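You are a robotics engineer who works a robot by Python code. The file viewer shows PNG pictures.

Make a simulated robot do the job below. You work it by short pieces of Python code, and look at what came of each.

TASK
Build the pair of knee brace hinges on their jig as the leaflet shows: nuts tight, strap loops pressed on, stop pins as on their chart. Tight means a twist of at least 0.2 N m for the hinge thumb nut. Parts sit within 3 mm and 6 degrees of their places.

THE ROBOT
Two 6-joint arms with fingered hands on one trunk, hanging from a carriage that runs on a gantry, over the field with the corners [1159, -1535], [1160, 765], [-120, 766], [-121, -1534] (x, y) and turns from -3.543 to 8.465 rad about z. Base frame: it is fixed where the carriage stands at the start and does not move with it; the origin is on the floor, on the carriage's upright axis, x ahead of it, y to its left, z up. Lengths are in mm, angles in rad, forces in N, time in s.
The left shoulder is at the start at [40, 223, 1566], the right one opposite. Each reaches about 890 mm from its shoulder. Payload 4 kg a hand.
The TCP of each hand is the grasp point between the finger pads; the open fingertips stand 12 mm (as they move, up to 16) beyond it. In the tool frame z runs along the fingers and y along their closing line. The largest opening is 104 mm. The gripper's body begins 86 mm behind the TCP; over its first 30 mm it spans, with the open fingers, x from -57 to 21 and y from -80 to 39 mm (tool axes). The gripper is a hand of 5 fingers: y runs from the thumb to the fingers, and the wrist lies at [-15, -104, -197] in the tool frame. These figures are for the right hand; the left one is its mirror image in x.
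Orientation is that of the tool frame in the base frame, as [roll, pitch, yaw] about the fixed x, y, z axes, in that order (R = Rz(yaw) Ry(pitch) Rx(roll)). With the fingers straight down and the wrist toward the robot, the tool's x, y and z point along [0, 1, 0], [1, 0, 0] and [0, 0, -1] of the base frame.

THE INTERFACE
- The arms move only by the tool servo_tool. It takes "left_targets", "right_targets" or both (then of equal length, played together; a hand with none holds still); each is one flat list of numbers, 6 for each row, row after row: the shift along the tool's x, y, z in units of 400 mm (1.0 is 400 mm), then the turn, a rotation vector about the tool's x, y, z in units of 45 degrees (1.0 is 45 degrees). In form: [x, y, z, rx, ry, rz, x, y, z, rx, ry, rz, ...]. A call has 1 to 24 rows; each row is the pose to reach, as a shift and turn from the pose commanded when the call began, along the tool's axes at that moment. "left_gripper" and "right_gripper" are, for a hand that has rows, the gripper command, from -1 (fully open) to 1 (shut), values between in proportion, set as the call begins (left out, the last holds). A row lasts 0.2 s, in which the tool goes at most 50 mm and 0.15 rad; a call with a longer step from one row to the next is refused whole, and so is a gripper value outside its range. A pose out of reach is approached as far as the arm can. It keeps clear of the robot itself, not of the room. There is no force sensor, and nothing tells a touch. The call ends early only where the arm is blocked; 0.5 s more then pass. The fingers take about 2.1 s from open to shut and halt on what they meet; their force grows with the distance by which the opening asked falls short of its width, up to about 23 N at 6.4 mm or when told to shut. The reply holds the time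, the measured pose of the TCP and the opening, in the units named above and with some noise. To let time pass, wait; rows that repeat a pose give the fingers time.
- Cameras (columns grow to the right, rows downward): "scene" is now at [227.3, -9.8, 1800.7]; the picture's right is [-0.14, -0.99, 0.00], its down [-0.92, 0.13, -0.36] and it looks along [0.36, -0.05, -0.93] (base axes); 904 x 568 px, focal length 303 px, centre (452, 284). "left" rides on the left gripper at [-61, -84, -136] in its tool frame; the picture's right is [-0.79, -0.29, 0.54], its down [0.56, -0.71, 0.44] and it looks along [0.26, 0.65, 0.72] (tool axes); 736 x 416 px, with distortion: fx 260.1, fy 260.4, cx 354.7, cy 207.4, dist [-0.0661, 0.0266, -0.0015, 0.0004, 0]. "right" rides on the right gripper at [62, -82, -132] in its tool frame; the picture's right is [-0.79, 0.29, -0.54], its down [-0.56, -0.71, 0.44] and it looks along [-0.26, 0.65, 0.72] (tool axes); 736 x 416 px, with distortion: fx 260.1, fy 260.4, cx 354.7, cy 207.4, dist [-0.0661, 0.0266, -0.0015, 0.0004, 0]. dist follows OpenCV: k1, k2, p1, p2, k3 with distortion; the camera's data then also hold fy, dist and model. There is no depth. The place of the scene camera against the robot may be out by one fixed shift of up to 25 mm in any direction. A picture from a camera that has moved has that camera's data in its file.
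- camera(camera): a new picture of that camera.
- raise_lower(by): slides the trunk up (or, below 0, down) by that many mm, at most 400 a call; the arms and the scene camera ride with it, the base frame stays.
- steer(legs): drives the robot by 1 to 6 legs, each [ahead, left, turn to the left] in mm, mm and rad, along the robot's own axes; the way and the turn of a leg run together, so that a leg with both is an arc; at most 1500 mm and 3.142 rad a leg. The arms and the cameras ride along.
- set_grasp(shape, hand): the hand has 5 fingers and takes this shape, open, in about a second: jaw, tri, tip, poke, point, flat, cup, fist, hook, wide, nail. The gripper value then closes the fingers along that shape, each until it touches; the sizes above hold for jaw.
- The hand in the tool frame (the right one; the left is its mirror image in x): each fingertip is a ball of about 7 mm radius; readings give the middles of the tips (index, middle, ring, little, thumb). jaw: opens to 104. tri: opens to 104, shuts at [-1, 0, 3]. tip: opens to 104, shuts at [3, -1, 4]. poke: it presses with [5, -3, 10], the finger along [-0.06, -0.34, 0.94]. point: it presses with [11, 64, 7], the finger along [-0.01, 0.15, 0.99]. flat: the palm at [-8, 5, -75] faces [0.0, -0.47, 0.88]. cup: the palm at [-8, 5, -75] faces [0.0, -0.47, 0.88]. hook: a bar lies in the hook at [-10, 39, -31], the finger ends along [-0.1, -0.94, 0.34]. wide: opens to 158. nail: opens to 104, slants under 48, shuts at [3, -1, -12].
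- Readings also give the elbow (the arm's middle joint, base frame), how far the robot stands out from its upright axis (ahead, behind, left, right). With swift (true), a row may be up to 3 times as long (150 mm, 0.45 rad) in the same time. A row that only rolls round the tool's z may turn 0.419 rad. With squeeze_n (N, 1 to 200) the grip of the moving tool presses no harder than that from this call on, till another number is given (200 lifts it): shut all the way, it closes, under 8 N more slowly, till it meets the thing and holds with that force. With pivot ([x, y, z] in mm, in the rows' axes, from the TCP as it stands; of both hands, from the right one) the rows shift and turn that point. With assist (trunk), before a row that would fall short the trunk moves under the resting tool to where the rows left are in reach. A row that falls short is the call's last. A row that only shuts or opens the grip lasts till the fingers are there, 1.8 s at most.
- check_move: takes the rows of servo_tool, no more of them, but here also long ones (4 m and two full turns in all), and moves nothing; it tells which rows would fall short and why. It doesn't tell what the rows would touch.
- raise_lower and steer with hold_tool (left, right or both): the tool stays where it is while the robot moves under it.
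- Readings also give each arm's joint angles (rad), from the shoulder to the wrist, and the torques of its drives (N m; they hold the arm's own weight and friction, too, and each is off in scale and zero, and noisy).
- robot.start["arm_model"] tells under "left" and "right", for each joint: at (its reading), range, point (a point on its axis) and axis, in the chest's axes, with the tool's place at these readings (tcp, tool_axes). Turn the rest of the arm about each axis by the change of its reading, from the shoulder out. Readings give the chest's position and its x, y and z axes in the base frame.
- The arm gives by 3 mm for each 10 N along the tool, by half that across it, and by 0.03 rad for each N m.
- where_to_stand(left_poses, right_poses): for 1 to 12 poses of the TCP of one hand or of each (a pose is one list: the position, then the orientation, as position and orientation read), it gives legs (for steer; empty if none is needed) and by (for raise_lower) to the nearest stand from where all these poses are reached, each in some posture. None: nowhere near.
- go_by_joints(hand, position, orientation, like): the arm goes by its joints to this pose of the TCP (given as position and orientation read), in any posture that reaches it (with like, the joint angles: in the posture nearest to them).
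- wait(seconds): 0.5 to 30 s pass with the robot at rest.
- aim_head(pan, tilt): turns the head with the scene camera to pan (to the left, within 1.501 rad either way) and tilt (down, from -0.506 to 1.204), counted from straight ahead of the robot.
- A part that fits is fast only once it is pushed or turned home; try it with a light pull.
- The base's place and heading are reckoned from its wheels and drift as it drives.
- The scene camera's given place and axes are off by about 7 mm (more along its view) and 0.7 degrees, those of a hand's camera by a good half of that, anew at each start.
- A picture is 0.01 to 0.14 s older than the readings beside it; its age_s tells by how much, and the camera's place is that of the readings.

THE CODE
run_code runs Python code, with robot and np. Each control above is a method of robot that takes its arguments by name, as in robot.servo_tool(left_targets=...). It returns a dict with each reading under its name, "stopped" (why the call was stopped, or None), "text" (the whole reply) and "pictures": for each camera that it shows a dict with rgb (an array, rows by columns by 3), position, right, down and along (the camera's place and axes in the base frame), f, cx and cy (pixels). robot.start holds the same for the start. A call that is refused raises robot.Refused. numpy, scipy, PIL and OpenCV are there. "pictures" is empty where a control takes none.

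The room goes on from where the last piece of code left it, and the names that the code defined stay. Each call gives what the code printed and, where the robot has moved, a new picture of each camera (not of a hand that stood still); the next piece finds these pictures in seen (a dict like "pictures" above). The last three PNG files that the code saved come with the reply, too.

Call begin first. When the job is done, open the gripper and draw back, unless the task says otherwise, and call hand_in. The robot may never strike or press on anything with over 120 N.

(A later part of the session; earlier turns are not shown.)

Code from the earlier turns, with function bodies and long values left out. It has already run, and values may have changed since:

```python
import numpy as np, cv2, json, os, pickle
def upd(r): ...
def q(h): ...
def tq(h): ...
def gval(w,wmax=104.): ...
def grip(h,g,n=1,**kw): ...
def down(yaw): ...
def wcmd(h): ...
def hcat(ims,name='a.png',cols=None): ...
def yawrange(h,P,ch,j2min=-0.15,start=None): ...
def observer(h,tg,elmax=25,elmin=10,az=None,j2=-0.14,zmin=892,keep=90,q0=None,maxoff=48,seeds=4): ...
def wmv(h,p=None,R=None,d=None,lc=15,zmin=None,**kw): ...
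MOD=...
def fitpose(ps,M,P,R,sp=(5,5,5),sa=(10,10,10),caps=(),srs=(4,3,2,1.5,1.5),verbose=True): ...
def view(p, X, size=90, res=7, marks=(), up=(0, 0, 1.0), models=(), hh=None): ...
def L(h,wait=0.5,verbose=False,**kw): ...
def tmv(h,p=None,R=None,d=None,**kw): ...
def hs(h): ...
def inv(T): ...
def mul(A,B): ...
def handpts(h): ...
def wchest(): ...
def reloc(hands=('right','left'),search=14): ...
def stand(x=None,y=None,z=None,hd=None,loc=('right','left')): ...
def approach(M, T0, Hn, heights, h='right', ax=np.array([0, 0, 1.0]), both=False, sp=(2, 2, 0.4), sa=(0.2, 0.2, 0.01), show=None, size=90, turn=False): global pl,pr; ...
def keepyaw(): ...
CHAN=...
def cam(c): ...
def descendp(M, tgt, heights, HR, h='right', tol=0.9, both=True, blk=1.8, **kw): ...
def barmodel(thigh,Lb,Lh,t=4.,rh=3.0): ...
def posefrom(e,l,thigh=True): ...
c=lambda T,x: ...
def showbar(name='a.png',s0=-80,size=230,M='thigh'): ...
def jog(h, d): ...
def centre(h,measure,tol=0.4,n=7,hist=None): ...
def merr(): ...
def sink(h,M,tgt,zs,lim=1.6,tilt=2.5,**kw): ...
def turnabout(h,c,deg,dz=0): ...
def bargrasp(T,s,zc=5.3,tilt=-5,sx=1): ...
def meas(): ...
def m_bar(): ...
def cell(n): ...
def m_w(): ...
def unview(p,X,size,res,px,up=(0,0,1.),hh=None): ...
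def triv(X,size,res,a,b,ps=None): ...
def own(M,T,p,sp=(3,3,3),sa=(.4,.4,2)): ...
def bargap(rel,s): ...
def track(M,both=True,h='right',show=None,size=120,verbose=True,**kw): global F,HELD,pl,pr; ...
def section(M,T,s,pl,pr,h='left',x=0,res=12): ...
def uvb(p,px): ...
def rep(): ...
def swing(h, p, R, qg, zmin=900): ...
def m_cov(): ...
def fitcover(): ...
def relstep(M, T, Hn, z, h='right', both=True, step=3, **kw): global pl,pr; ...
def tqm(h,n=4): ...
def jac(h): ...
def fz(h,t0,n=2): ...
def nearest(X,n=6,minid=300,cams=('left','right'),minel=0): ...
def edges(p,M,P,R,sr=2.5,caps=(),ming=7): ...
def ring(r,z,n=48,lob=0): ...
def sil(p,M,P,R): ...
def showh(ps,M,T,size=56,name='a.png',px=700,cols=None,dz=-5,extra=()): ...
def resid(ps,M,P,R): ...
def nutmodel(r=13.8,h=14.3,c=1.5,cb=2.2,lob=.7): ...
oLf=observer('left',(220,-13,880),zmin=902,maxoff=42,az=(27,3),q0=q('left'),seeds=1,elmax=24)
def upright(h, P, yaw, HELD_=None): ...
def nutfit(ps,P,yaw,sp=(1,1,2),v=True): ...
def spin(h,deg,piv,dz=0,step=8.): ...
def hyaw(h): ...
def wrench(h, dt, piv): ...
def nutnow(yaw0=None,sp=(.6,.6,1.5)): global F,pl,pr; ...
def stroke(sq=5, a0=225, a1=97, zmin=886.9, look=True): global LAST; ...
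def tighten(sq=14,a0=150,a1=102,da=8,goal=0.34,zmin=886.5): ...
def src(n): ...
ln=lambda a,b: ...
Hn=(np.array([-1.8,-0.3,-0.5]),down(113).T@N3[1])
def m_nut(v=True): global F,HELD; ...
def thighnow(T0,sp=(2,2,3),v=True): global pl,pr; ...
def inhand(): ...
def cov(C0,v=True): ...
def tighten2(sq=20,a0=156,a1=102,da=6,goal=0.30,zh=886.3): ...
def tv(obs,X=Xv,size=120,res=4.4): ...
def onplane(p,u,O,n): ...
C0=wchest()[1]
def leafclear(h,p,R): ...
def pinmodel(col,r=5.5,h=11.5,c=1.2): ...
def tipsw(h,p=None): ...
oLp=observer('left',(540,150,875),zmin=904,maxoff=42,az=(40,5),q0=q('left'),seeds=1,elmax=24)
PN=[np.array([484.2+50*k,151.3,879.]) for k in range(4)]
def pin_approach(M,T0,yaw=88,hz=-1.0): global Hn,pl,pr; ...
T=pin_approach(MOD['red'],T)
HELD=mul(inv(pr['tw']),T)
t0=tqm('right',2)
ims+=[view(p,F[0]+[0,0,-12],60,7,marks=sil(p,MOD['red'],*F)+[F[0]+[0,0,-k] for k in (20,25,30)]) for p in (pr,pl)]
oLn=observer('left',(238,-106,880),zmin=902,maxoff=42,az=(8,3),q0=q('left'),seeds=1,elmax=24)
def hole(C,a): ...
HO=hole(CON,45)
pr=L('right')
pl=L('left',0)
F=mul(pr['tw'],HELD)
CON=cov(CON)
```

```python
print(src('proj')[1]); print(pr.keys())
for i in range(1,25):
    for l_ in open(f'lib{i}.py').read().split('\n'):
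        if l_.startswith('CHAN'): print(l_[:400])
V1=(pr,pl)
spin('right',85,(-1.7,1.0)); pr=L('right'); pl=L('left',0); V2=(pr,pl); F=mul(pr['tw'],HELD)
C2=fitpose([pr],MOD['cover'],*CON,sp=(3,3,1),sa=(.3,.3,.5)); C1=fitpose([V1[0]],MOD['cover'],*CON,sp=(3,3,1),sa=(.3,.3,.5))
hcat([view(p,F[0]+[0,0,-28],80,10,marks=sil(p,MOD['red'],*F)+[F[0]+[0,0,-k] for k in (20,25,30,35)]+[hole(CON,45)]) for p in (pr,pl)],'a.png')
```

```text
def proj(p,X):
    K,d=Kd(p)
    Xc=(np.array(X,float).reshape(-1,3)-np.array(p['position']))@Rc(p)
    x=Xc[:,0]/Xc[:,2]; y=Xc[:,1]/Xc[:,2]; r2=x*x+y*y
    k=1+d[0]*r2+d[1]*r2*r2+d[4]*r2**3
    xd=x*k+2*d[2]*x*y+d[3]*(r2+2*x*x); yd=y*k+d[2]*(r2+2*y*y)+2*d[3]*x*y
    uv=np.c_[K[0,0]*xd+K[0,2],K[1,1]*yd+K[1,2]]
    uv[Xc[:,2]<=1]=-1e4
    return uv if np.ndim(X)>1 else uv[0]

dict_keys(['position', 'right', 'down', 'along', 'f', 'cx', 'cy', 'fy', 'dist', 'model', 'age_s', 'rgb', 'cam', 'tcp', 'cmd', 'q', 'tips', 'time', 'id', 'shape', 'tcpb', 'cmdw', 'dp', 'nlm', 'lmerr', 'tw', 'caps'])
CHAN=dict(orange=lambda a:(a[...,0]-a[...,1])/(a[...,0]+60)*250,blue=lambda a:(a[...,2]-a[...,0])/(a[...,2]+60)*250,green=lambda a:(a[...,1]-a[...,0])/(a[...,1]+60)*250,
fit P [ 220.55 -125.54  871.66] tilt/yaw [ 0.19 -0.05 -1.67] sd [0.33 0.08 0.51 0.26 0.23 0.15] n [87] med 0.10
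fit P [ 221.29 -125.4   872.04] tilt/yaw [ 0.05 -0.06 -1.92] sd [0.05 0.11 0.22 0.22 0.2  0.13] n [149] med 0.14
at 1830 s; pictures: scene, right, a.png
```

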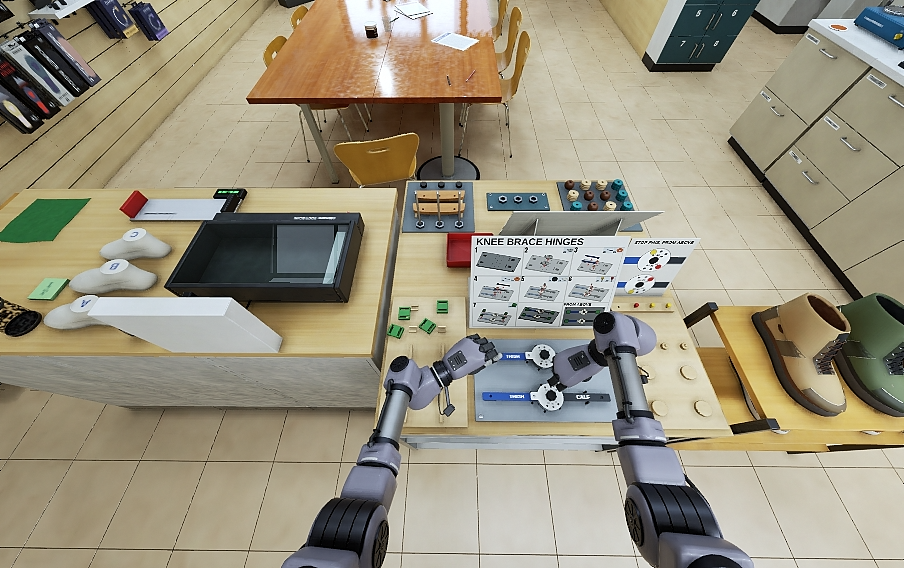

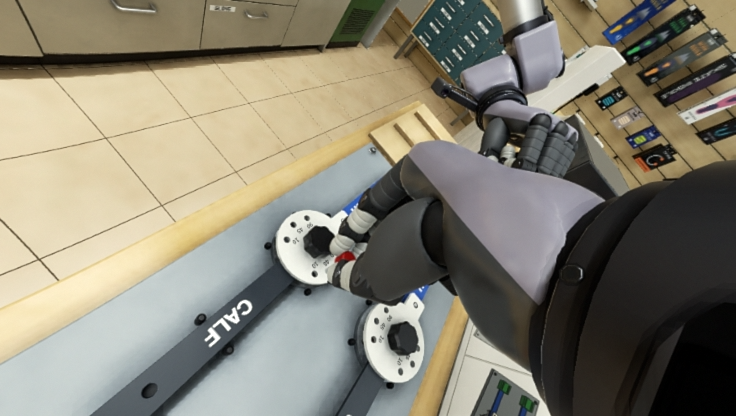

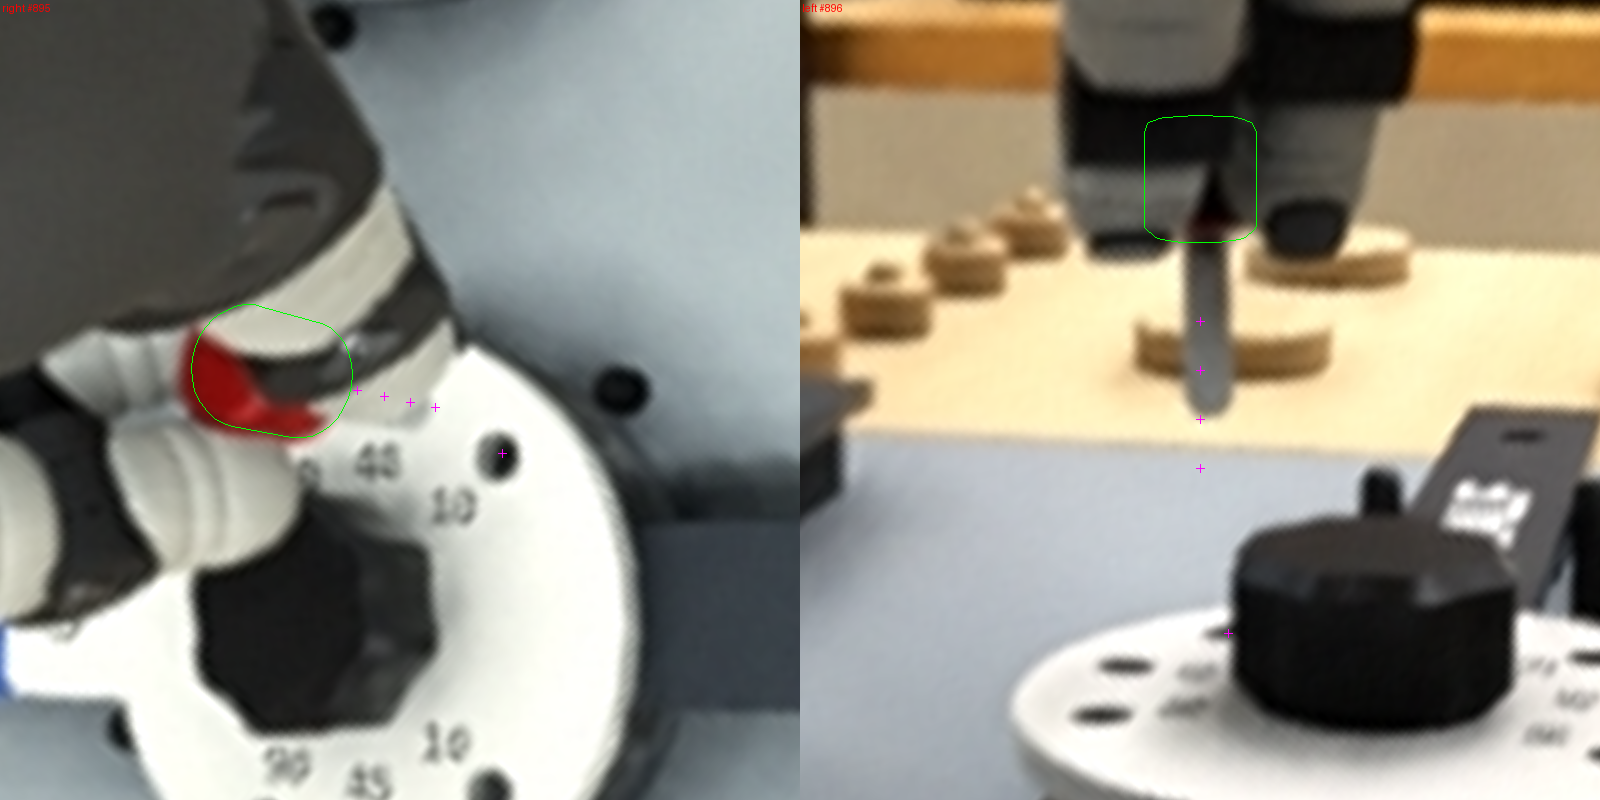

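```python
lib25=r'''
def moved(p,T):
    # the picture with its frame changed by T
    o={k:v for k,v in p.items()}; t,R=T
    o['position']=t+R@np.array(p['position'])
    for k in('right','down','along'): o[k]=R@np.array(p[k])
    o['tw']=mul(T,p['tw']); o['caps']=[(t+R@a,t+R@b,r) for a,b,r in p.get('caps',[])]
    return o
def reref(p,C,M=None,sz=.5,v=False):
    C1=fitpose([p],M or MOD['cover'],*C,sp=(3,3,sz),sa=(.1,.1,.25),verbose=False)
    if v: print('      reref',C1[0]-C[0],len(edges(p,M or MOD['cover'],*C1,1.)[0]))
    return moved(p,mul(C,inv(C1)))
def fullpin(col,rs=2.25,ls=31.):
    M=pinmodel(col); M['V']=M['V']+[np.vstack([ring(rs,-11,24),ring(rs,-ls+1,24),ring(rs-1,-ls,24)])]; M['chan']=[col,'blue']; M['shrink']=0.; return M
def inhandfit(M,pairs,H0,sp=(2,2,2),sa=(5,5,.01),v=True):
    ps=[]
    for k,(a,b) in enumerate(pairs):
        A=inv(a['tw']); b=dict(b,caps=a['caps']); ps+=[moved(a,A),moved(b,A)]
    H=fitpose(ps,M,*H0,sp=sp,sa=sa,srs=(3,2,1.5,1.5),verbose=False)
    if v: print('   in hand',H[0],'tip',H[0]+H[1]@[0,0,-31],'axis',np.degrees(H[1][:2,2]),'n',[len(edges(p,M,*H,1.)[0]) for p in ps],'res',np.round(resid(ps,M,*H),2))
    return H,ps
'''
open('lib25.py','w').write(lib25); exec(lib25)
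A1=(reref(V1[0],CON,v=True),V1[1]); A2=(reref(V2[0],CON,v=True),V2[1])
for rs,ls in [(2.25,31),(2.0,31),(2.4,31),(2.25,30.5),(2.25,30)]:
    print(rs,ls); H_,ps=inhandfit(fullpin('red',rs,ls),[A1,A2],HELD)
MOD['red']=fullpin('red'); MOD['yellow']=fullpin('yellow')
H_,ps=inhandfit(MOD['red'],[A1,A2],HELD)
hcat([view(p,H_[0]+[0,0,15],50,8,marks=sil(p,MOD['red'],*H_),up=(0,0,-1.)) for p in ps],'a.png',4)
```

```text
reref [ 0.01 -0.07  0.35] 149
      reref [-0.66 -0.22  0.1 ] 93
2.25 31
   in hand [-4.16  1.55 -2.85] tip [-0.66 -0.69 27.87] axis [-6.46  4.14] n [1, 43, 0, 34] res [0.5  0.03]
2.0 31
   in hand [-3.96  1.5  -2.71] tip [-0.3  -0.7  27.99] axis [-6.78  4.07] n [2, 44, 0, 33] res [0.52 0.1 ]
2.4 31
   in hand [ 0.48  0.46 -3.37] tip [-0.25 -0.59 27.6 ] axis [1.36 1.94] n [6, 46, 7, 30] res [0.59 0.1 ]
2.25 30.5
   in hand [-4.05  2.98 -2.3 ] tip [-0.64 -1.13 28.23] axis [-6.29  7.59] n [0, 47, 0, 32] res [ 0.4  -0.06]
2.25 30
   in hand [-3.87  2.87 -1.75] tip [-0.66 -1.17 28.82] axis [-5.95  7.45] n [0, 46, 0, 33] res [ 0.4  -0.05]
   in hand [-4.16  1.55 -2.85] tip [-0.66 -0.69 27.87] axis [-6.46  4.14] n [1, 43, 0, 34] res [0.5  0.03]
at 1830 s; pictures: a.png
```

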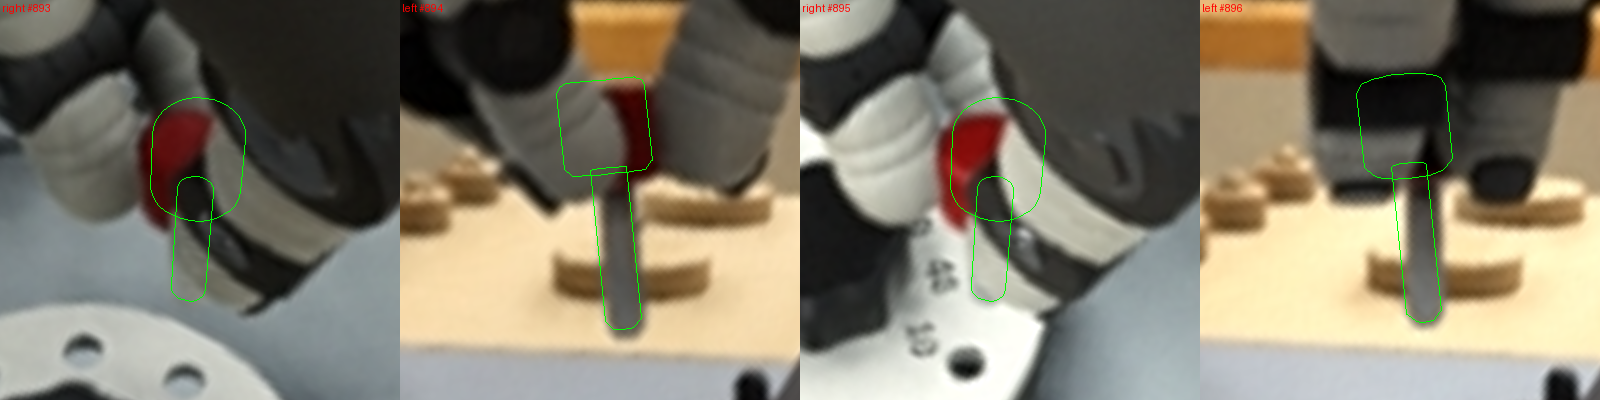

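```python
CHAN['darkR']=lambda a:-a[...,0]
def shankmodel(rs=2.25,ls=31.,top=14.): return dict(V=[np.vstack([ring(5.5,0,16),ring(5.5,-top,16)]),np.vstack([ring(rs,-11,24),ring(rs,-ls+1,24),ring(rs-1,-ls,24)])],chan=[None,'darkR'],ming=12,gfull=50,ds=0.7,shrink=2.0)
def inhandfit(M,pairs,H0,sp=(2,2,2),sa=(5,5,.01),v=True):
    ps=[moved(dict(b,caps=[]),inv(a['tw'])) for a,b in pairs]
    H=fitpose(ps,M,*H0,sp=sp,sa=sa,srs=(2.5,2,1.5,1.5),verbose=False)
    if v: print('   in hand',H[0],'tip',H[0]+H[1]@[0,0,-31],'axis',np.degrees(H[1][:2,2]),'n',[len(edges(p,M,*H,1.)[0]) for p in ps],'res',np.round(resid(ps,M,*H),2))
    return H,ps
for rs in (2.0,2.15,2.25,2.4):
    print(rs); H_,ps=inhandfit(shankmodel(rs),[A1,A2],HELD)
MOD['shank']=shankmodel(2.25); H_,ps=inhandfit(MOD['shank'],[A1,A2],HELD)
ps=[moved(A1[0],inv(A1[0]['tw']))]+ps
hcat([view(p,H_[0]+[0,0,15],50,10,marks=sil(p,MOD['red'],*H_),up=(0,0,-1.)) for p in ps],'a.png',3)
```

```text
2.0
   in hand [-1.22  1.22 -1.93] tip [-0.44 -1.18 28.97] axis [-1.43  4.44] n [55, 48] res [ 0.37 -0.4 ]
2.15
   in hand [-1.32  1.2  -2.02] tip [-0.48 -1.16 28.87] axis [-1.55  4.37] n [55, 49] res [ 0.24 -0.18]
2.25
   in hand [-1.34  1.08 -2.09] tip [-0.48 -1.12 28.82] axis [-1.58  4.07] n [56, 48] res [ 0.16 -0.08]
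2.4
   in hand [-1.27  1.   -2.21] tip [-0.53 -1.1  28.71] axis [-1.37  3.87] n [55, 50] res [0.19 0.11]
   in hand [-1.34  1.08 -2.09] tip [-0.48 -1.12 28.82] axis [-1.58  4.07] n [56, 48] res [ 0.16 -0.08]
at 1830 s; pictures: a.png
```

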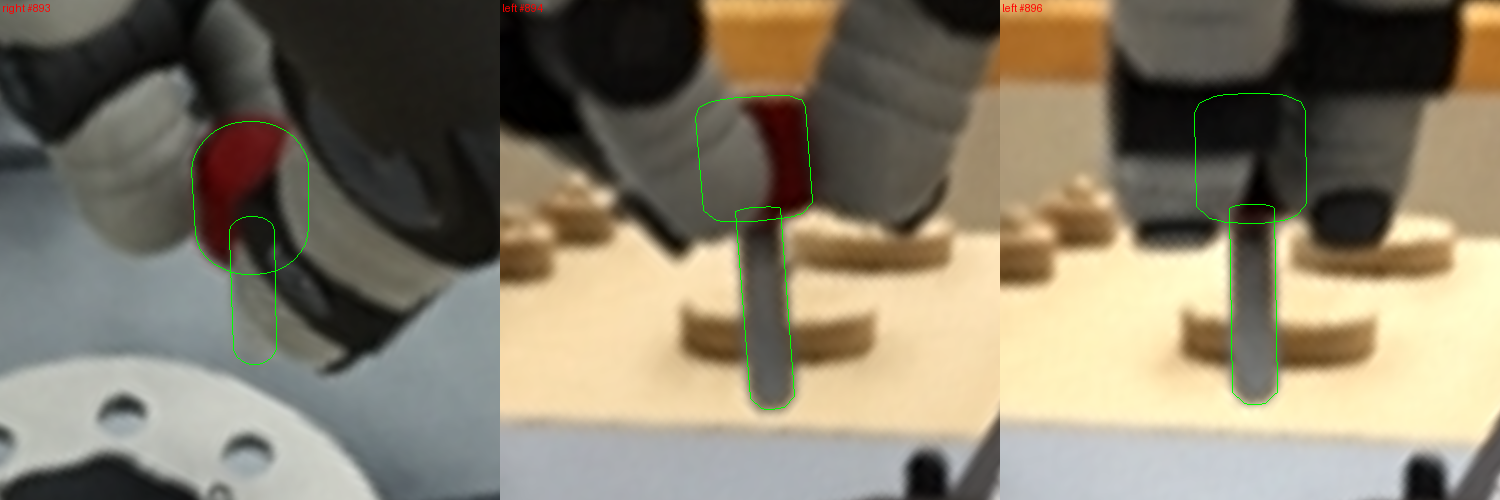

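```python
HELD=H_
def m_pin(C,ang,v=True):
    global pr,pl,F,F2
    pr=reref(L('right'),C); pl=L('left',0); F=mul(pr['tw'],HELD); Hh=hole(C,ang); tip=F[0]+F[1]@[0,0,-30]
    F2=fitpose([dict(pl,caps=[])],dict(MOD['shank'],zlow=Hh[2]+0.8),*F,sp=(.7,.7,.5),sa=(1,1,.01),srs=(2,1.5),verbose=False); t2=F2[0]+F2[1]@[0,0,-30]
    if v: print('      tip err',(tip-Hh)[:2],'tip z %.2f'%(tip[2]-1-Hh[2]),'tilt',np.degrees(F[1][:2,2]),'| left sees',t2-tip,np.degrees(F2[1][:2,2]),len(edges(dict(pl,caps=[]),dict(MOD['shank'],zlow=Hh[2]+0.8),*F2,1.)[0]),'lm',pr['nlm'])
    return (tip-Hh)[:2]
def showpin(C,ang,name='a.png',size=60):
    Hh=hole(C,ang); hcat([view(p,Hh+[0,0,12],size,800/size,marks=sil(p,MOD['red'],*F)+[Hh]) for p in (pr,pl)],name)
spin('right',115-hyaw('right'),(-1.7,1.0)); L('right')
HO=hole(CON,45)
tmv('right',*upright('right',HO+[0,0,31+12],115),step=5); m_pin(CON,45)
tmv('right',*upright('right',HO+[0,0,31+2.5],115),step=3)
ok=centre('right',lambda:m_pin(CON,45),tol=0.35,n=7)
showpin(CON,45)
```

```text
tip err [ 0.86 -0.89] tip z 12.03 tilt [-0.13 -0.1 ] | left sees [-0.57  0.55 -0.31] [ 0.31 -1.07] 64 lm 69
      tip err [-0.49  0.13] tip z 1.65 tilt [-0.14 -0.06] | left sees [-0.76  0.48 -0.68] [ 0.35 -0.51] 45 lm 69
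   centre 0 err [-0.49  0.13]
      tip err [0.61 1.15] tip z 1.57 tilt [-0.15 -0.07] | left sees [-0.52  0.56 -0.34] [ 0.27 -0.97] 47 lm 69
   centre 1 err [0.61 1.15]
      tip err [0.26 0.79] tip z 1.63 tilt [-0.16 -0.01] | left sees [-0.58  0.56 -0.42] [ 0.27 -0.76] 46 lm 69
   centre 2 err [0.26 0.79]
      tip err [ 0.27 -0.28] tip z 1.44 tilt [-0.14 -0.07] | left sees [-0.67  0.48 -0.64] [ 0.28 -0.38] 43 lm 69
   centre 3 err [ 0.27 -0.28]
at 1840 s; pictures: scene, right, a.png
```

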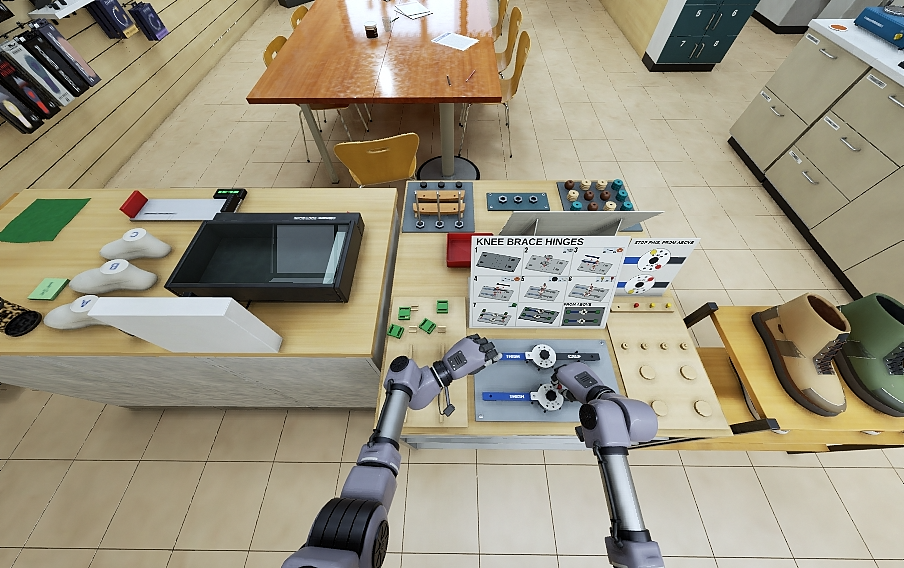

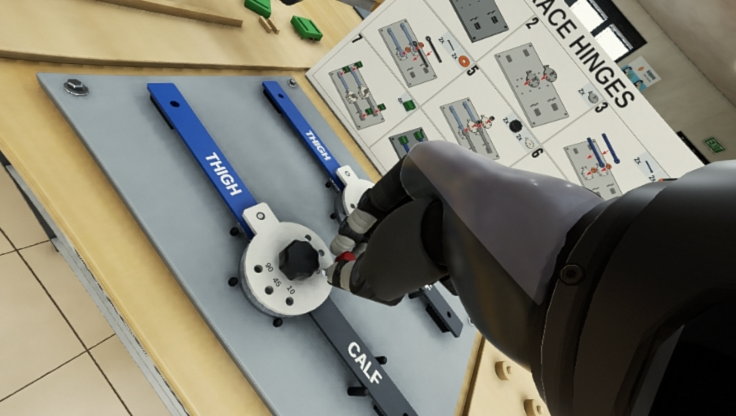

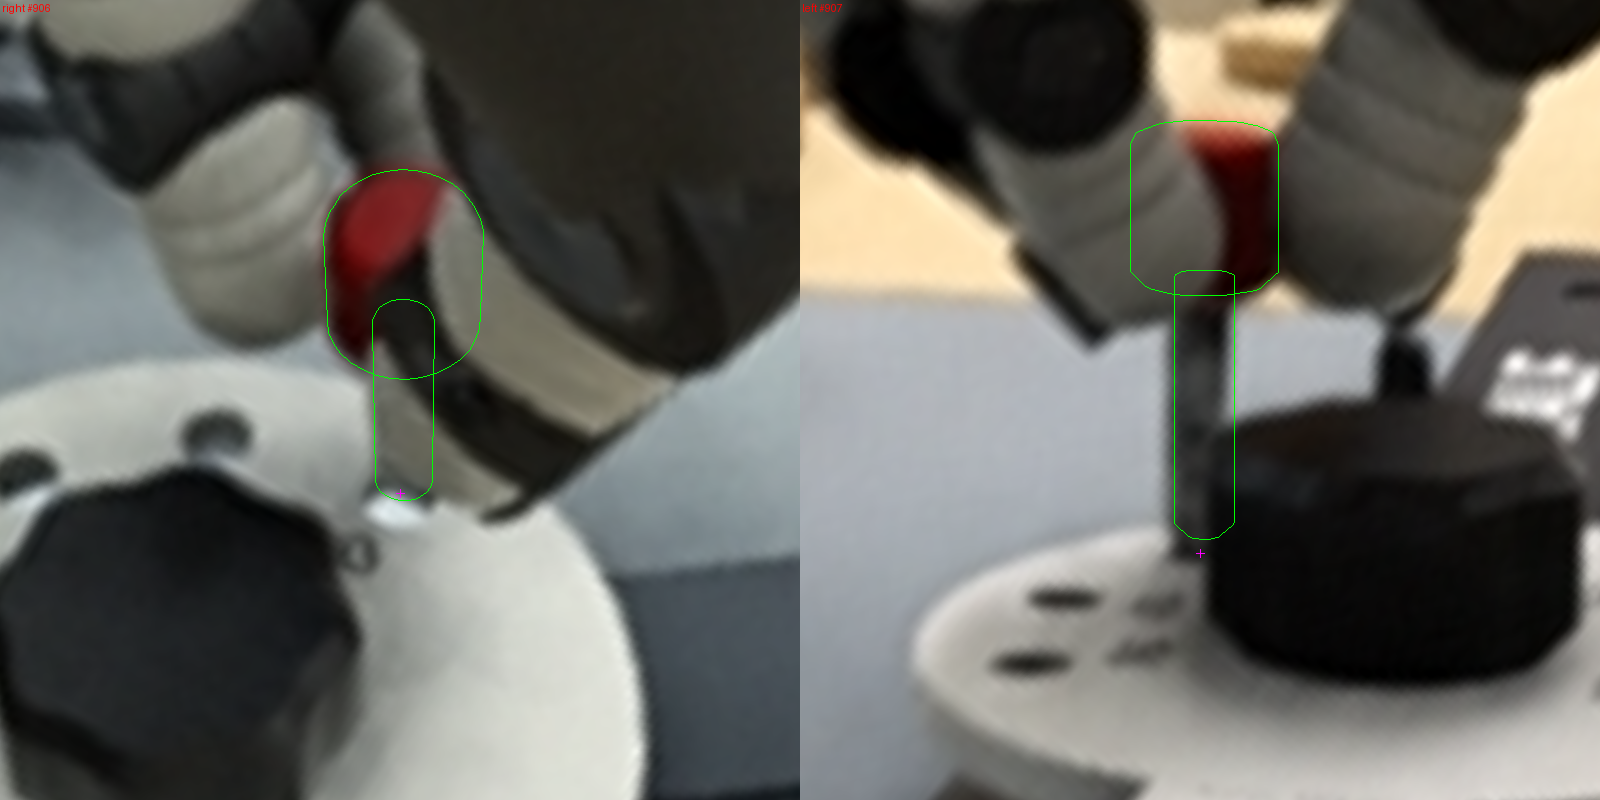

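```python
def pin_down(C,ang,steps,fmax=2.0):
    t0=tqm('right',3)
    for dz in steps:
        wmv('right',d=[0,0,-dz],step=1.3); f,dt=fz('right',t0); m_pin(C,ang); print('   force',f)
        if f[2]>fmax or np.hypot(f[0],f[1])>3: return False
    return True
print(pin_down(CON,45,[1.8,1.8,2.5,3,3]))
showpin(CON,45)
```

```text
tip err [-0.63 -0.27] tip z -0.16 tilt [-0.14 -0.07] | left sees [-0.11  0.63  0.05] [ 0.01 -0.87] 37 lm 68
   force [ 0.06 -0.29  0.51]
      tip err [-0.66 -0.39] tip z -1.15 tilt [-0.15 -0.04] | left sees [-0.11  0.5   0.  ] [-0.06 -0.45] 32 lm 68
   force [ 0.04 -0.17  0.08]
      tip err [-0.59 -0.42] tip z -4.88 tilt [-0.14 -0.06] | left sees [-0.1   0.52  0.  ] [-0.04 -0.6 ] 18 lm 68
   force [-0.01 -0.46  0.57]
      tip err [-0.55  0.1 ] tip z -7.80 tilt [-0.14 -0.03] | left sees [-0.06  0.29  0.  ] [-0.06 -0.46] 12 lm 69
   force [-0.05 -0.47 -0.4 ]
      tip err [-0.49 -0.3 ] tip z -10.58 tilt [-0.14 -0.05] | left sees [-0.1   0.48  0.  ] [-0.08 -0.34] 7 lm 68
   force [ 0.1  -0.56  0.53]
True
at 1853 s; pictures: scene, right, a.png
```

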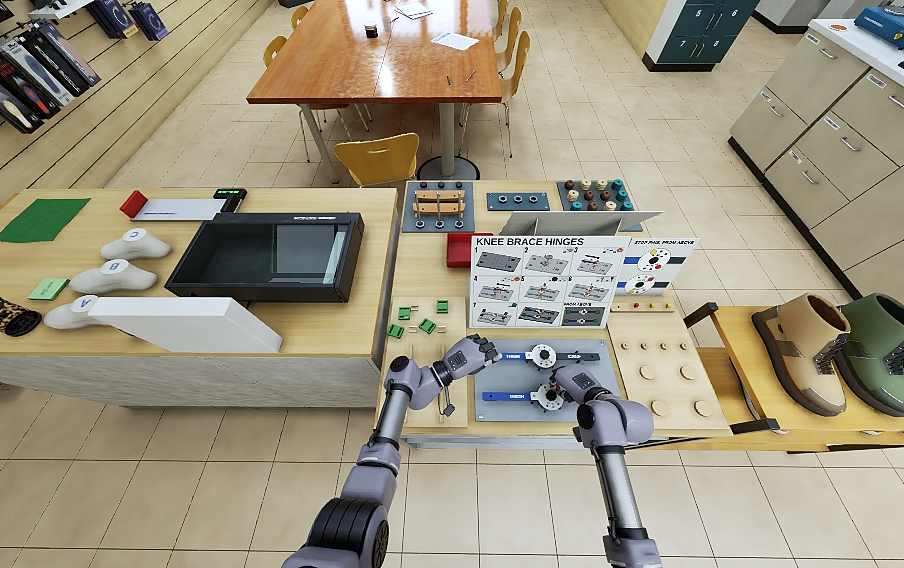

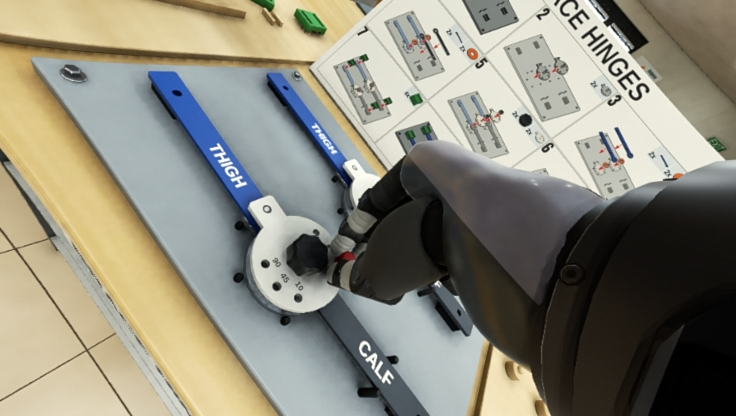

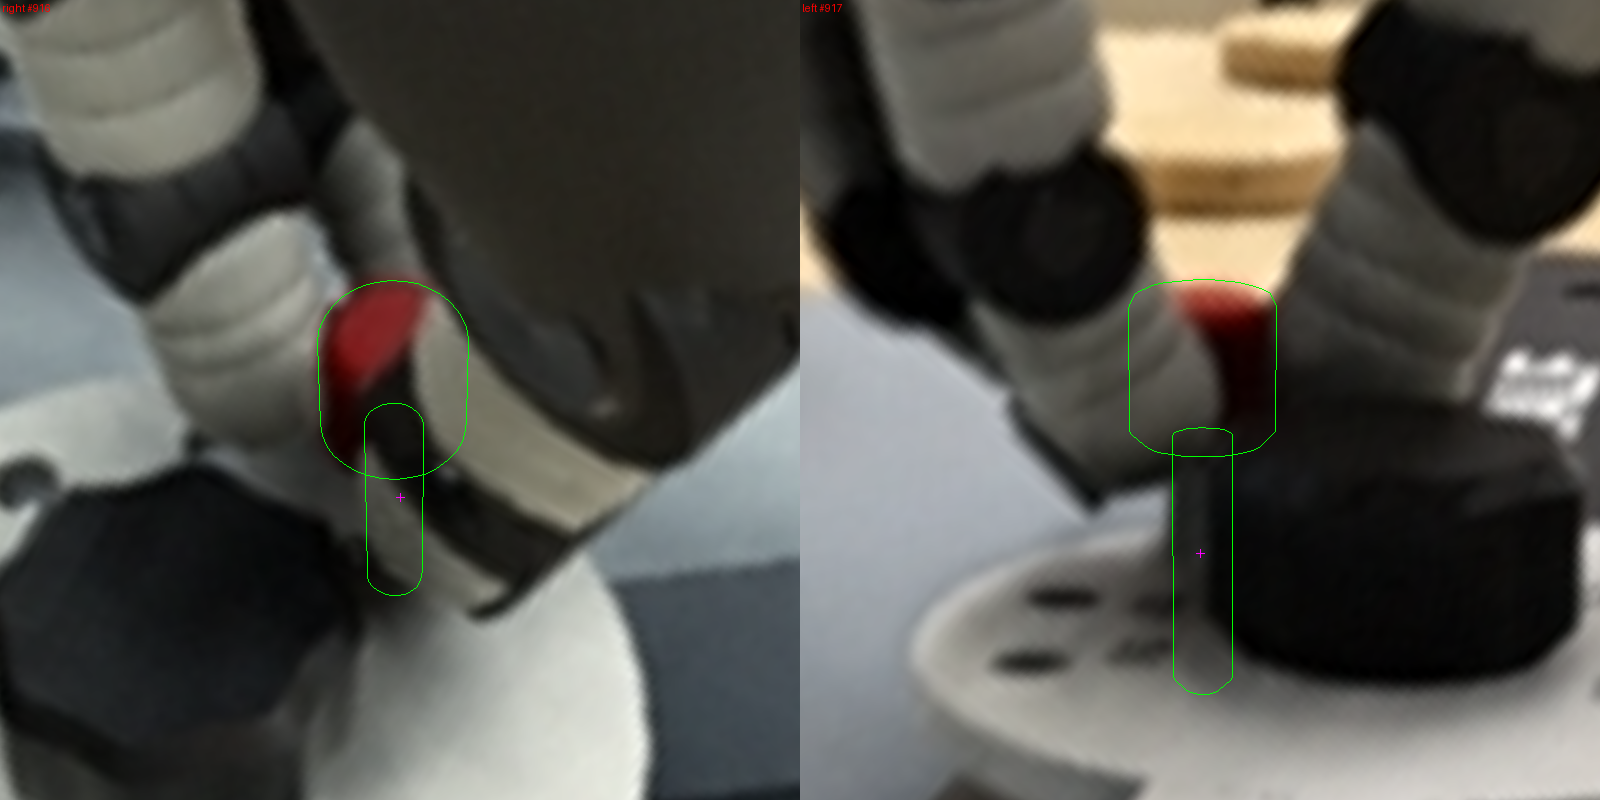

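```python
print(pin_down(CON,45,[1.6,1.6,1.6,1.4],fmax=1.8))
ims=[view(p,HO+[0,0,8],60,7,marks=sil(p,MOD['red'],*F)) for p in (pr,pl)]
wmv('right',d=[0,0,1.3]); grip('right',gval(12),squeeze_n=5); grip('right',gval(17)); upd(robot.wait(seconds=0.5))
pr=reref(L('right'),CON); pl=L('left',0)
MOD['redh']=pinmodel('red',h=12); MOD['yellowh']=pinmodel('yellow',h=12)
T=fitpose([pr,pl],MOD['redh'],HO+[0,0,13.5],np.eye(3),sp=(.5,.5,3),sa=(.5,.5,.01)); print(T[0]-HO)
hcat(ims+[view(p,HO+[0,0,8],60,7,marks=sil(p,MOD['redh'],*T)) for p in (pr,pl)],'a.png',4)
```

```text
tip err [-0.48 -0.46] tip z -12.71 tilt [-0.15 -0.03] | left sees [-0.15  0.72  0.  ] [-0.08 -0.36] 3 lm 66
   force [ 0.04 -0.02  0.23]
      tip err [-0.5  -0.37] tip z -13.76 tilt [-0.12 -0.09] | left sees [-0.03  0.14  0.  ] [-0.1  -0.15] 1 lm 65
   force [ 0.04  0.43 -0.14]
      tip err [-0.23 -0.23] tip z -15.46 tilt [-0.11 -0.09] | left sees [0. 0. 0.] [-0.11 -0.09] 0 lm 66
   force [0.04 0.11 0.48]
      tip err [ 0.62 -0.41] tip z -16.33 tilt [-0.11 -0.06] | left sees [0. 0. 0.] [-0.11 -0.06] 0 lm 65
   force [-0.19 -1.61  3.2 ]
False
fit P [ 240.44 -106.9   883.22] tilt/yaw [ 0.03 -0.31 -0.  ] sd [0.08 0.11 0.08 0.48 0.46 0.01] n [44, 26] med 0.18
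[ 0.25  0.61 11.45]
at 1870 s; pictures: scene, right, a.png
```

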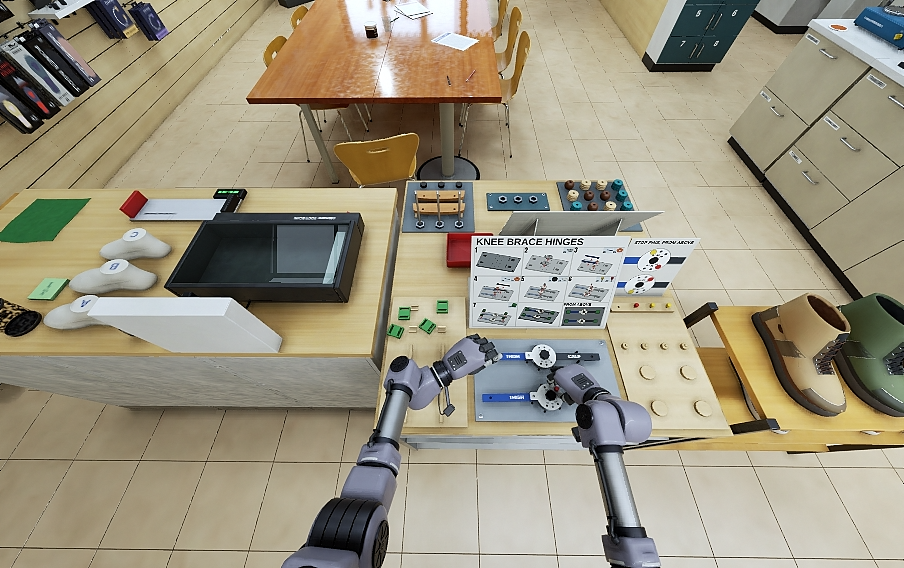

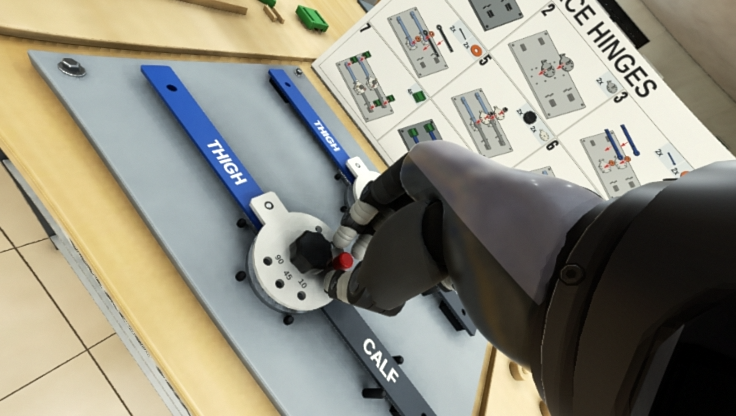

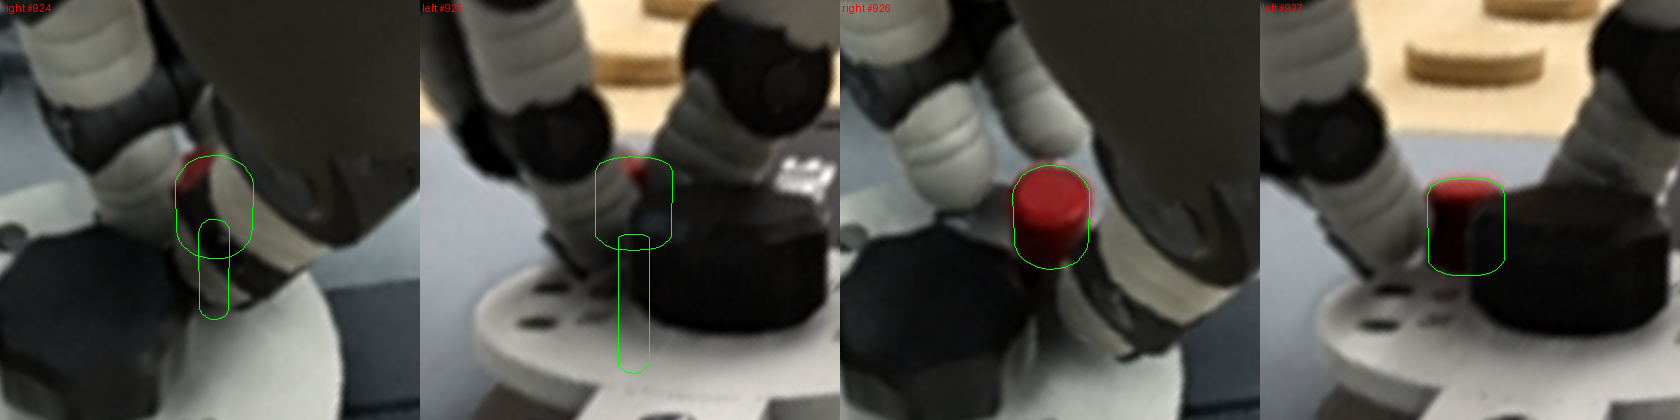

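```python
def go(x,y,z=1490,zmin=895,lc=25):
    c=wchest()[0]; d=np.array([x-c[0],y-c[1],0])
    for h in ('left','right'):
        p,R=wcmd(h)
        for s in np.linspace(0.1,1,10):
            if leafclear(h,p+s*d,R)<lc: raise RuntimeError('%s hand near the leaflet on the way: %.0f'%(h,leafclear(h,p+s*d,R)))
        if (p+handpts(h)@R.T)[:,2].min()<zmin: raise RuntimeError('%s hand too low'%h)
    stand(x,y,z)
def relpose(h): 
    c,C=wchest(); p,R=wcmd(h); return p-c*[1,1,0],R
LPARK=(np.array([61.,435.,998.]),oLf[1])
def park_left():
    c=wchest()[0]; wmv('left',LPARK[0]+c*[1,1,0],LPARK[1],zmin=897)
def fetch_pin(k,col):
    global T,HELD,pr,pl,F
    park_left(); go(250,-440)
    grip('right',gval(24))
    tmv('right',[500,60,940],down(92),step=25); wmv('left',*oLp,zmin=897)
    tmv('right',[PN[k][0],135,925],down(88),step=20)
    pr=L('right'); pl=L('left',0); T=fitpose([pr,pl],MOD[col+'h'],PN[k]+[.4,-.9,0],np.eye(3),sp=(3,3,3),sa=(.01,.01,.01))
    T=pin_approach(MOD[col+'h'],T); rel=mul(inv(pr['tw']),T); e=rel[0]-Hn[0]
    ims=[view(p,T[0]+[0,0,-8],60,7,marks=sil(p,MOD[col+'h'],*T)) for p in (pr,pl)]
    if np.abs(e).max()>1.3: hcat(ims,'a.png'); raise RuntimeError('off by %s'%e)
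    HELD=rel; t0=tqm('right',2)
    grip('right',gval(14),squeeze_n=5); grip('right',gval(2),squeeze_n=5); upd(robot.wait(seconds=0.5)); hs('right')
    wmv('right',d=[0,0,8],step=2,lc=5); print(fz('right',t0)[0])
    wmv('right',d=[0,0,16],step=3,lc=5); wmv('right',d=[0,-20,8],step=5,lc=5); grip('right',1.0,squeeze_n=6)
    pr=L('right'); pl=L('left',0); F=mul(pr['tw'],HELD); hs('right')
    hcat(ims+[view(p,F[0]+[0,0,-12],60,7,marks=sil(p,MOD[col],*F)) for p in (pr,pl)],'a.png',4)
wmv('right',d=[0,0,16],step=4); wmv('right',d=[0,0,40],step=15)
pr=L('right'); pl=L('left',0); CON=cov(CON); hcat([view(p,CON[0]+[0,0,3],90,8) for p in (pr,pl)],'b.png')
wmv('right',d=[0,30,0],step=15)
fetch_pin(1,'red')
```

```text
cover [ 220.36 -125.32  871.73] [ 0.27 -0.34 -1.17] n 342 res 0.29
stand [ 247.57 -438.79 1488.89] hd 89.54
  reloc right n 51 med 0.05 dp [ 0.47 -0.88  1.76] [-0.03  0.    0.01]
  WB yaw 0.07 shift at the jig [ 0.28 -0.35  1.05] chest [ 248.13 -439.71 1490.65]
fit P [534.71 150.68 878.81] tilt/yaw [-0.  0. -0.] sd [0.09 0.1  0.13 0.01 0.01 0.01] n [49, 48] med 0.19
  z 24 pin [535.15 150.73 878.64] err [-1.17 -0.02  0.19] lm 5 10 tq [13.95  1.39  8.01 -0.78  0.59]
  z 10 pin [535.7  151.07 878.12] err [ 0.74 -0.5   1.02] lm 3 10 tq [14.11  1.16  7.65 -0.74  0.58]
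  z 0 pin [535.95 151.3  877.99] err [-0.93  1.35  0.01] lm 3 10 tq [14.69  1.39  7.5  -0.8   0.55]
Traceback (most recent call last):
  File "code234", line 33, in <module>
    fetch_pin(1,'red')
    ~~~~~~~~~^^^^^^^^^
  File "code234", line 23, in fetch_pin
    if np.abs(e).max()>1.3: hcat(ims,'a.png'); raise RuntimeError('off by %s'%e)
                                               ^^^^^^^^^^^^^^^^^^^^^^^^^^^^^^^^^
RuntimeError: off by [-0.93  1.35  0.01]
at 1892 s; pictures: scene, right, left, b.png, a.png
```

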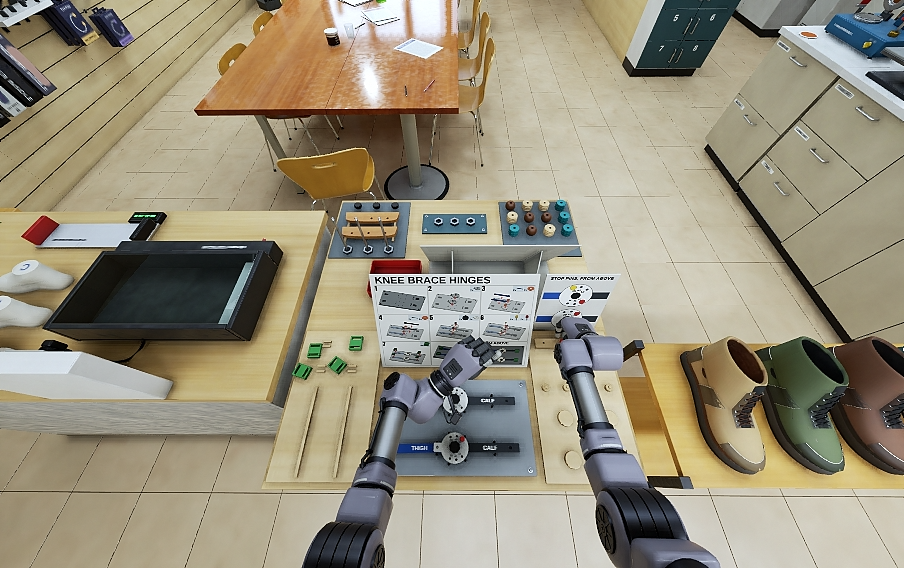

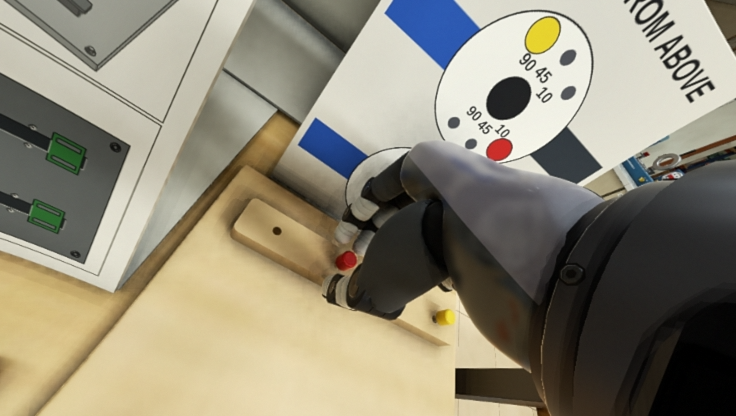

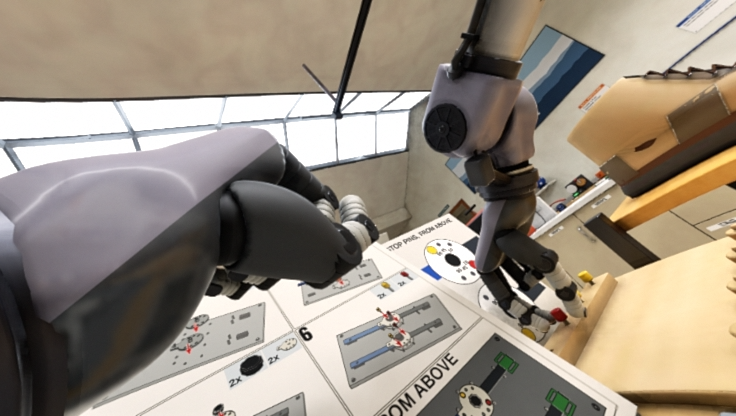

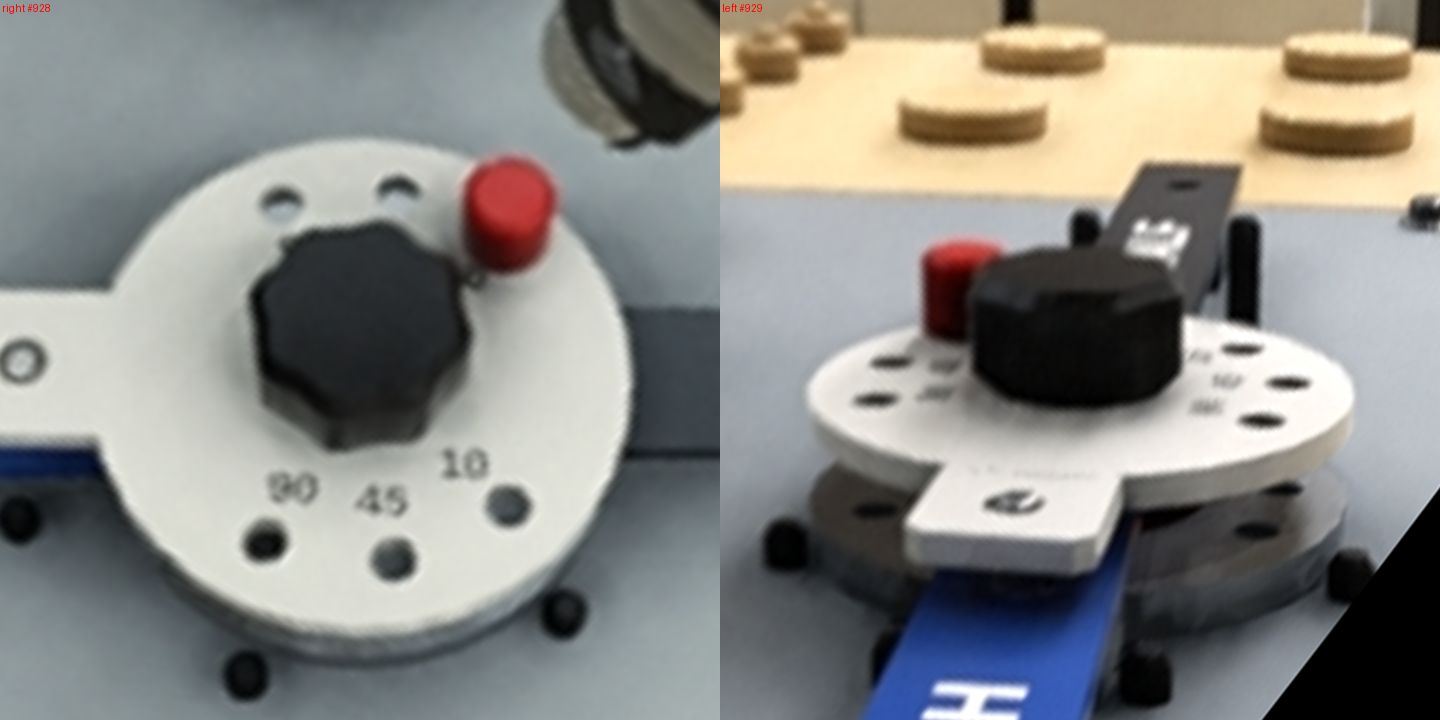

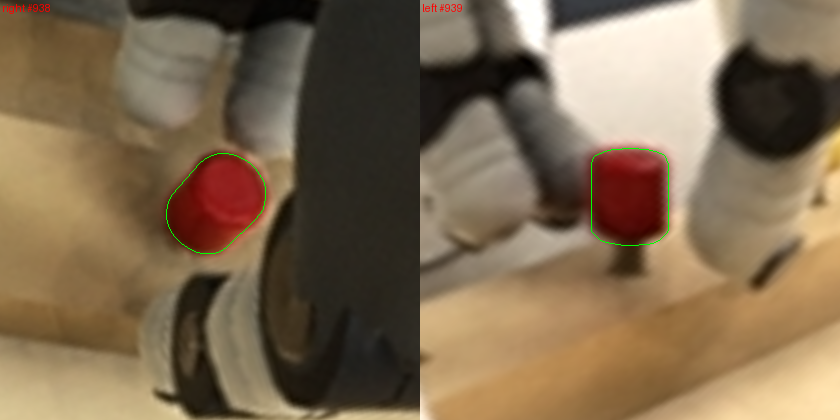

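```python
def pin_finish(col,tol=0.9):
    global T,HELD,pr,pl,F
    for k in range(4):
        rel=mul(inv(pr['tw']),T); e=rel[0]-Hn[0]; print('   err',e)
        if np.abs(e[:2]).max()<tol: break
        d=pr['tw'][1]@np.r_[np.where(np.abs(e[:2])>0.5,e[:2],0),0]; d=np.where(np.abs(d)>0.3,d,0); 
        small=(np.abs(d)>0)&(np.abs(d)<1.3); j=np.where(small,-np.sign(d)*1.5,0)
        if small.any(): wmv('right',d=j,lc=5)
        wmv('right',d=d-j,lc=5)
        pr=L('right'); pl=L('left',0); T=fitpose([pr,pl],MOD[col+'h'],T[0],np.eye(3),sp=(3,3,2),sa=(.01,.01,.01),verbose=False)
    ims=[view(p,T[0]+[0,0,-8],60,7,marks=sil(p,MOD[col+'h'],*T)) for p in (pr,pl)]
    HELD=mul(inv(pr['tw']),T); t0=tqm('right',2)
    grip('right',gval(14),squeeze_n=5); grip('right',gval(2),squeeze_n=5); upd(robot.wait(seconds=0.5)); hs('right')
    wmv('right',d=[0,0,8],step=2,lc=5); print(fz('right',t0)[0])
    wmv('right',d=[0,0,16],step=3,lc=5); wmv('right',d=[0,-20,8],step=5,lc=5); grip('right',1.0,squeeze_n=6)
    pr=L('right'); pl=L('left',0); F=mul(pr['tw'],HELD); hs('right')
    hcat(ims+[view(p,F[0]+[0,0,-12],60,7,marks=sil(p,MOD[col],*F)) for p in (pr,pl)],'a.png',4)
def fetch_pin(k,col):
    global T,HELD,pr,pl,F
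    park_left(); go(250,-440)
    grip('right',gval(24))
    tmv('right',[500,60,940],down(92),step=25); wmv('left',*oLp,zmin=897)
    tmv('right',[500,110,925],down(88),step=20); L('right'); tmv('right',[PN[k][0],135,925],down(88),step=20)
    pr=L('right'); pl=L('left',0); T=fitpose([pr,pl],MOD[col+'h'],PN[k]+[.4,-.9,0],np.eye(3),sp=(3,3,3),sa=(.01,.01,.01))
    T=pin_approach(MOD[col+'h'],T); pin_finish(col)
pin_finish('red')
for sx,sy in [(0,-470),(-5,-450),(20,-450),(-30,-440)]:
    print(sx,sy,yawrange('right',[239,-32,890],(np.array([sx,sy,1490.]),C0)),yawrange('right',[210,10,890],(np.array([sx,sy,1490.]),C0)))
```

```text
err [-0.93  1.35  0.01]
   err [-0.25 -0.31 -0.52]
right t 1897.0 meas-cmd [-1.7   0.95  0.96] [-0.15 -0.09  0.08] w 3.3 tq [14.71  0.8   7.17 -0.7   0.57 -0.07] tips [[5.5, 8.3, 4.1], [-9.3, 9.3, 3.7], [0.1, -11.3, 3.4]]
[-0.13  0.6  -0.77]
right t 1903.0 meas-cmd [ 0.53 -0.65  0.96] [-0.15 -0.09  0.08] w 3.5 tq [13.49  1.01  7.93 -0.73  0.61 -0.08] tips [[5.2, 7.7, 3.9], [-9.3, 9.3, 3.7], [-0.2, -9.9, 3.2]]
0 -470 [[80, 260]] [[100, 220]]
-5 -450 [[80, 260]] [[90, 240]]
20 -450 [[100, 260]] [[110, 240]]
-30 -440 [[-70, -60], [60, 260]] [[80, 250]]
at 1903 s; pictures: scene, right, a.png
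```

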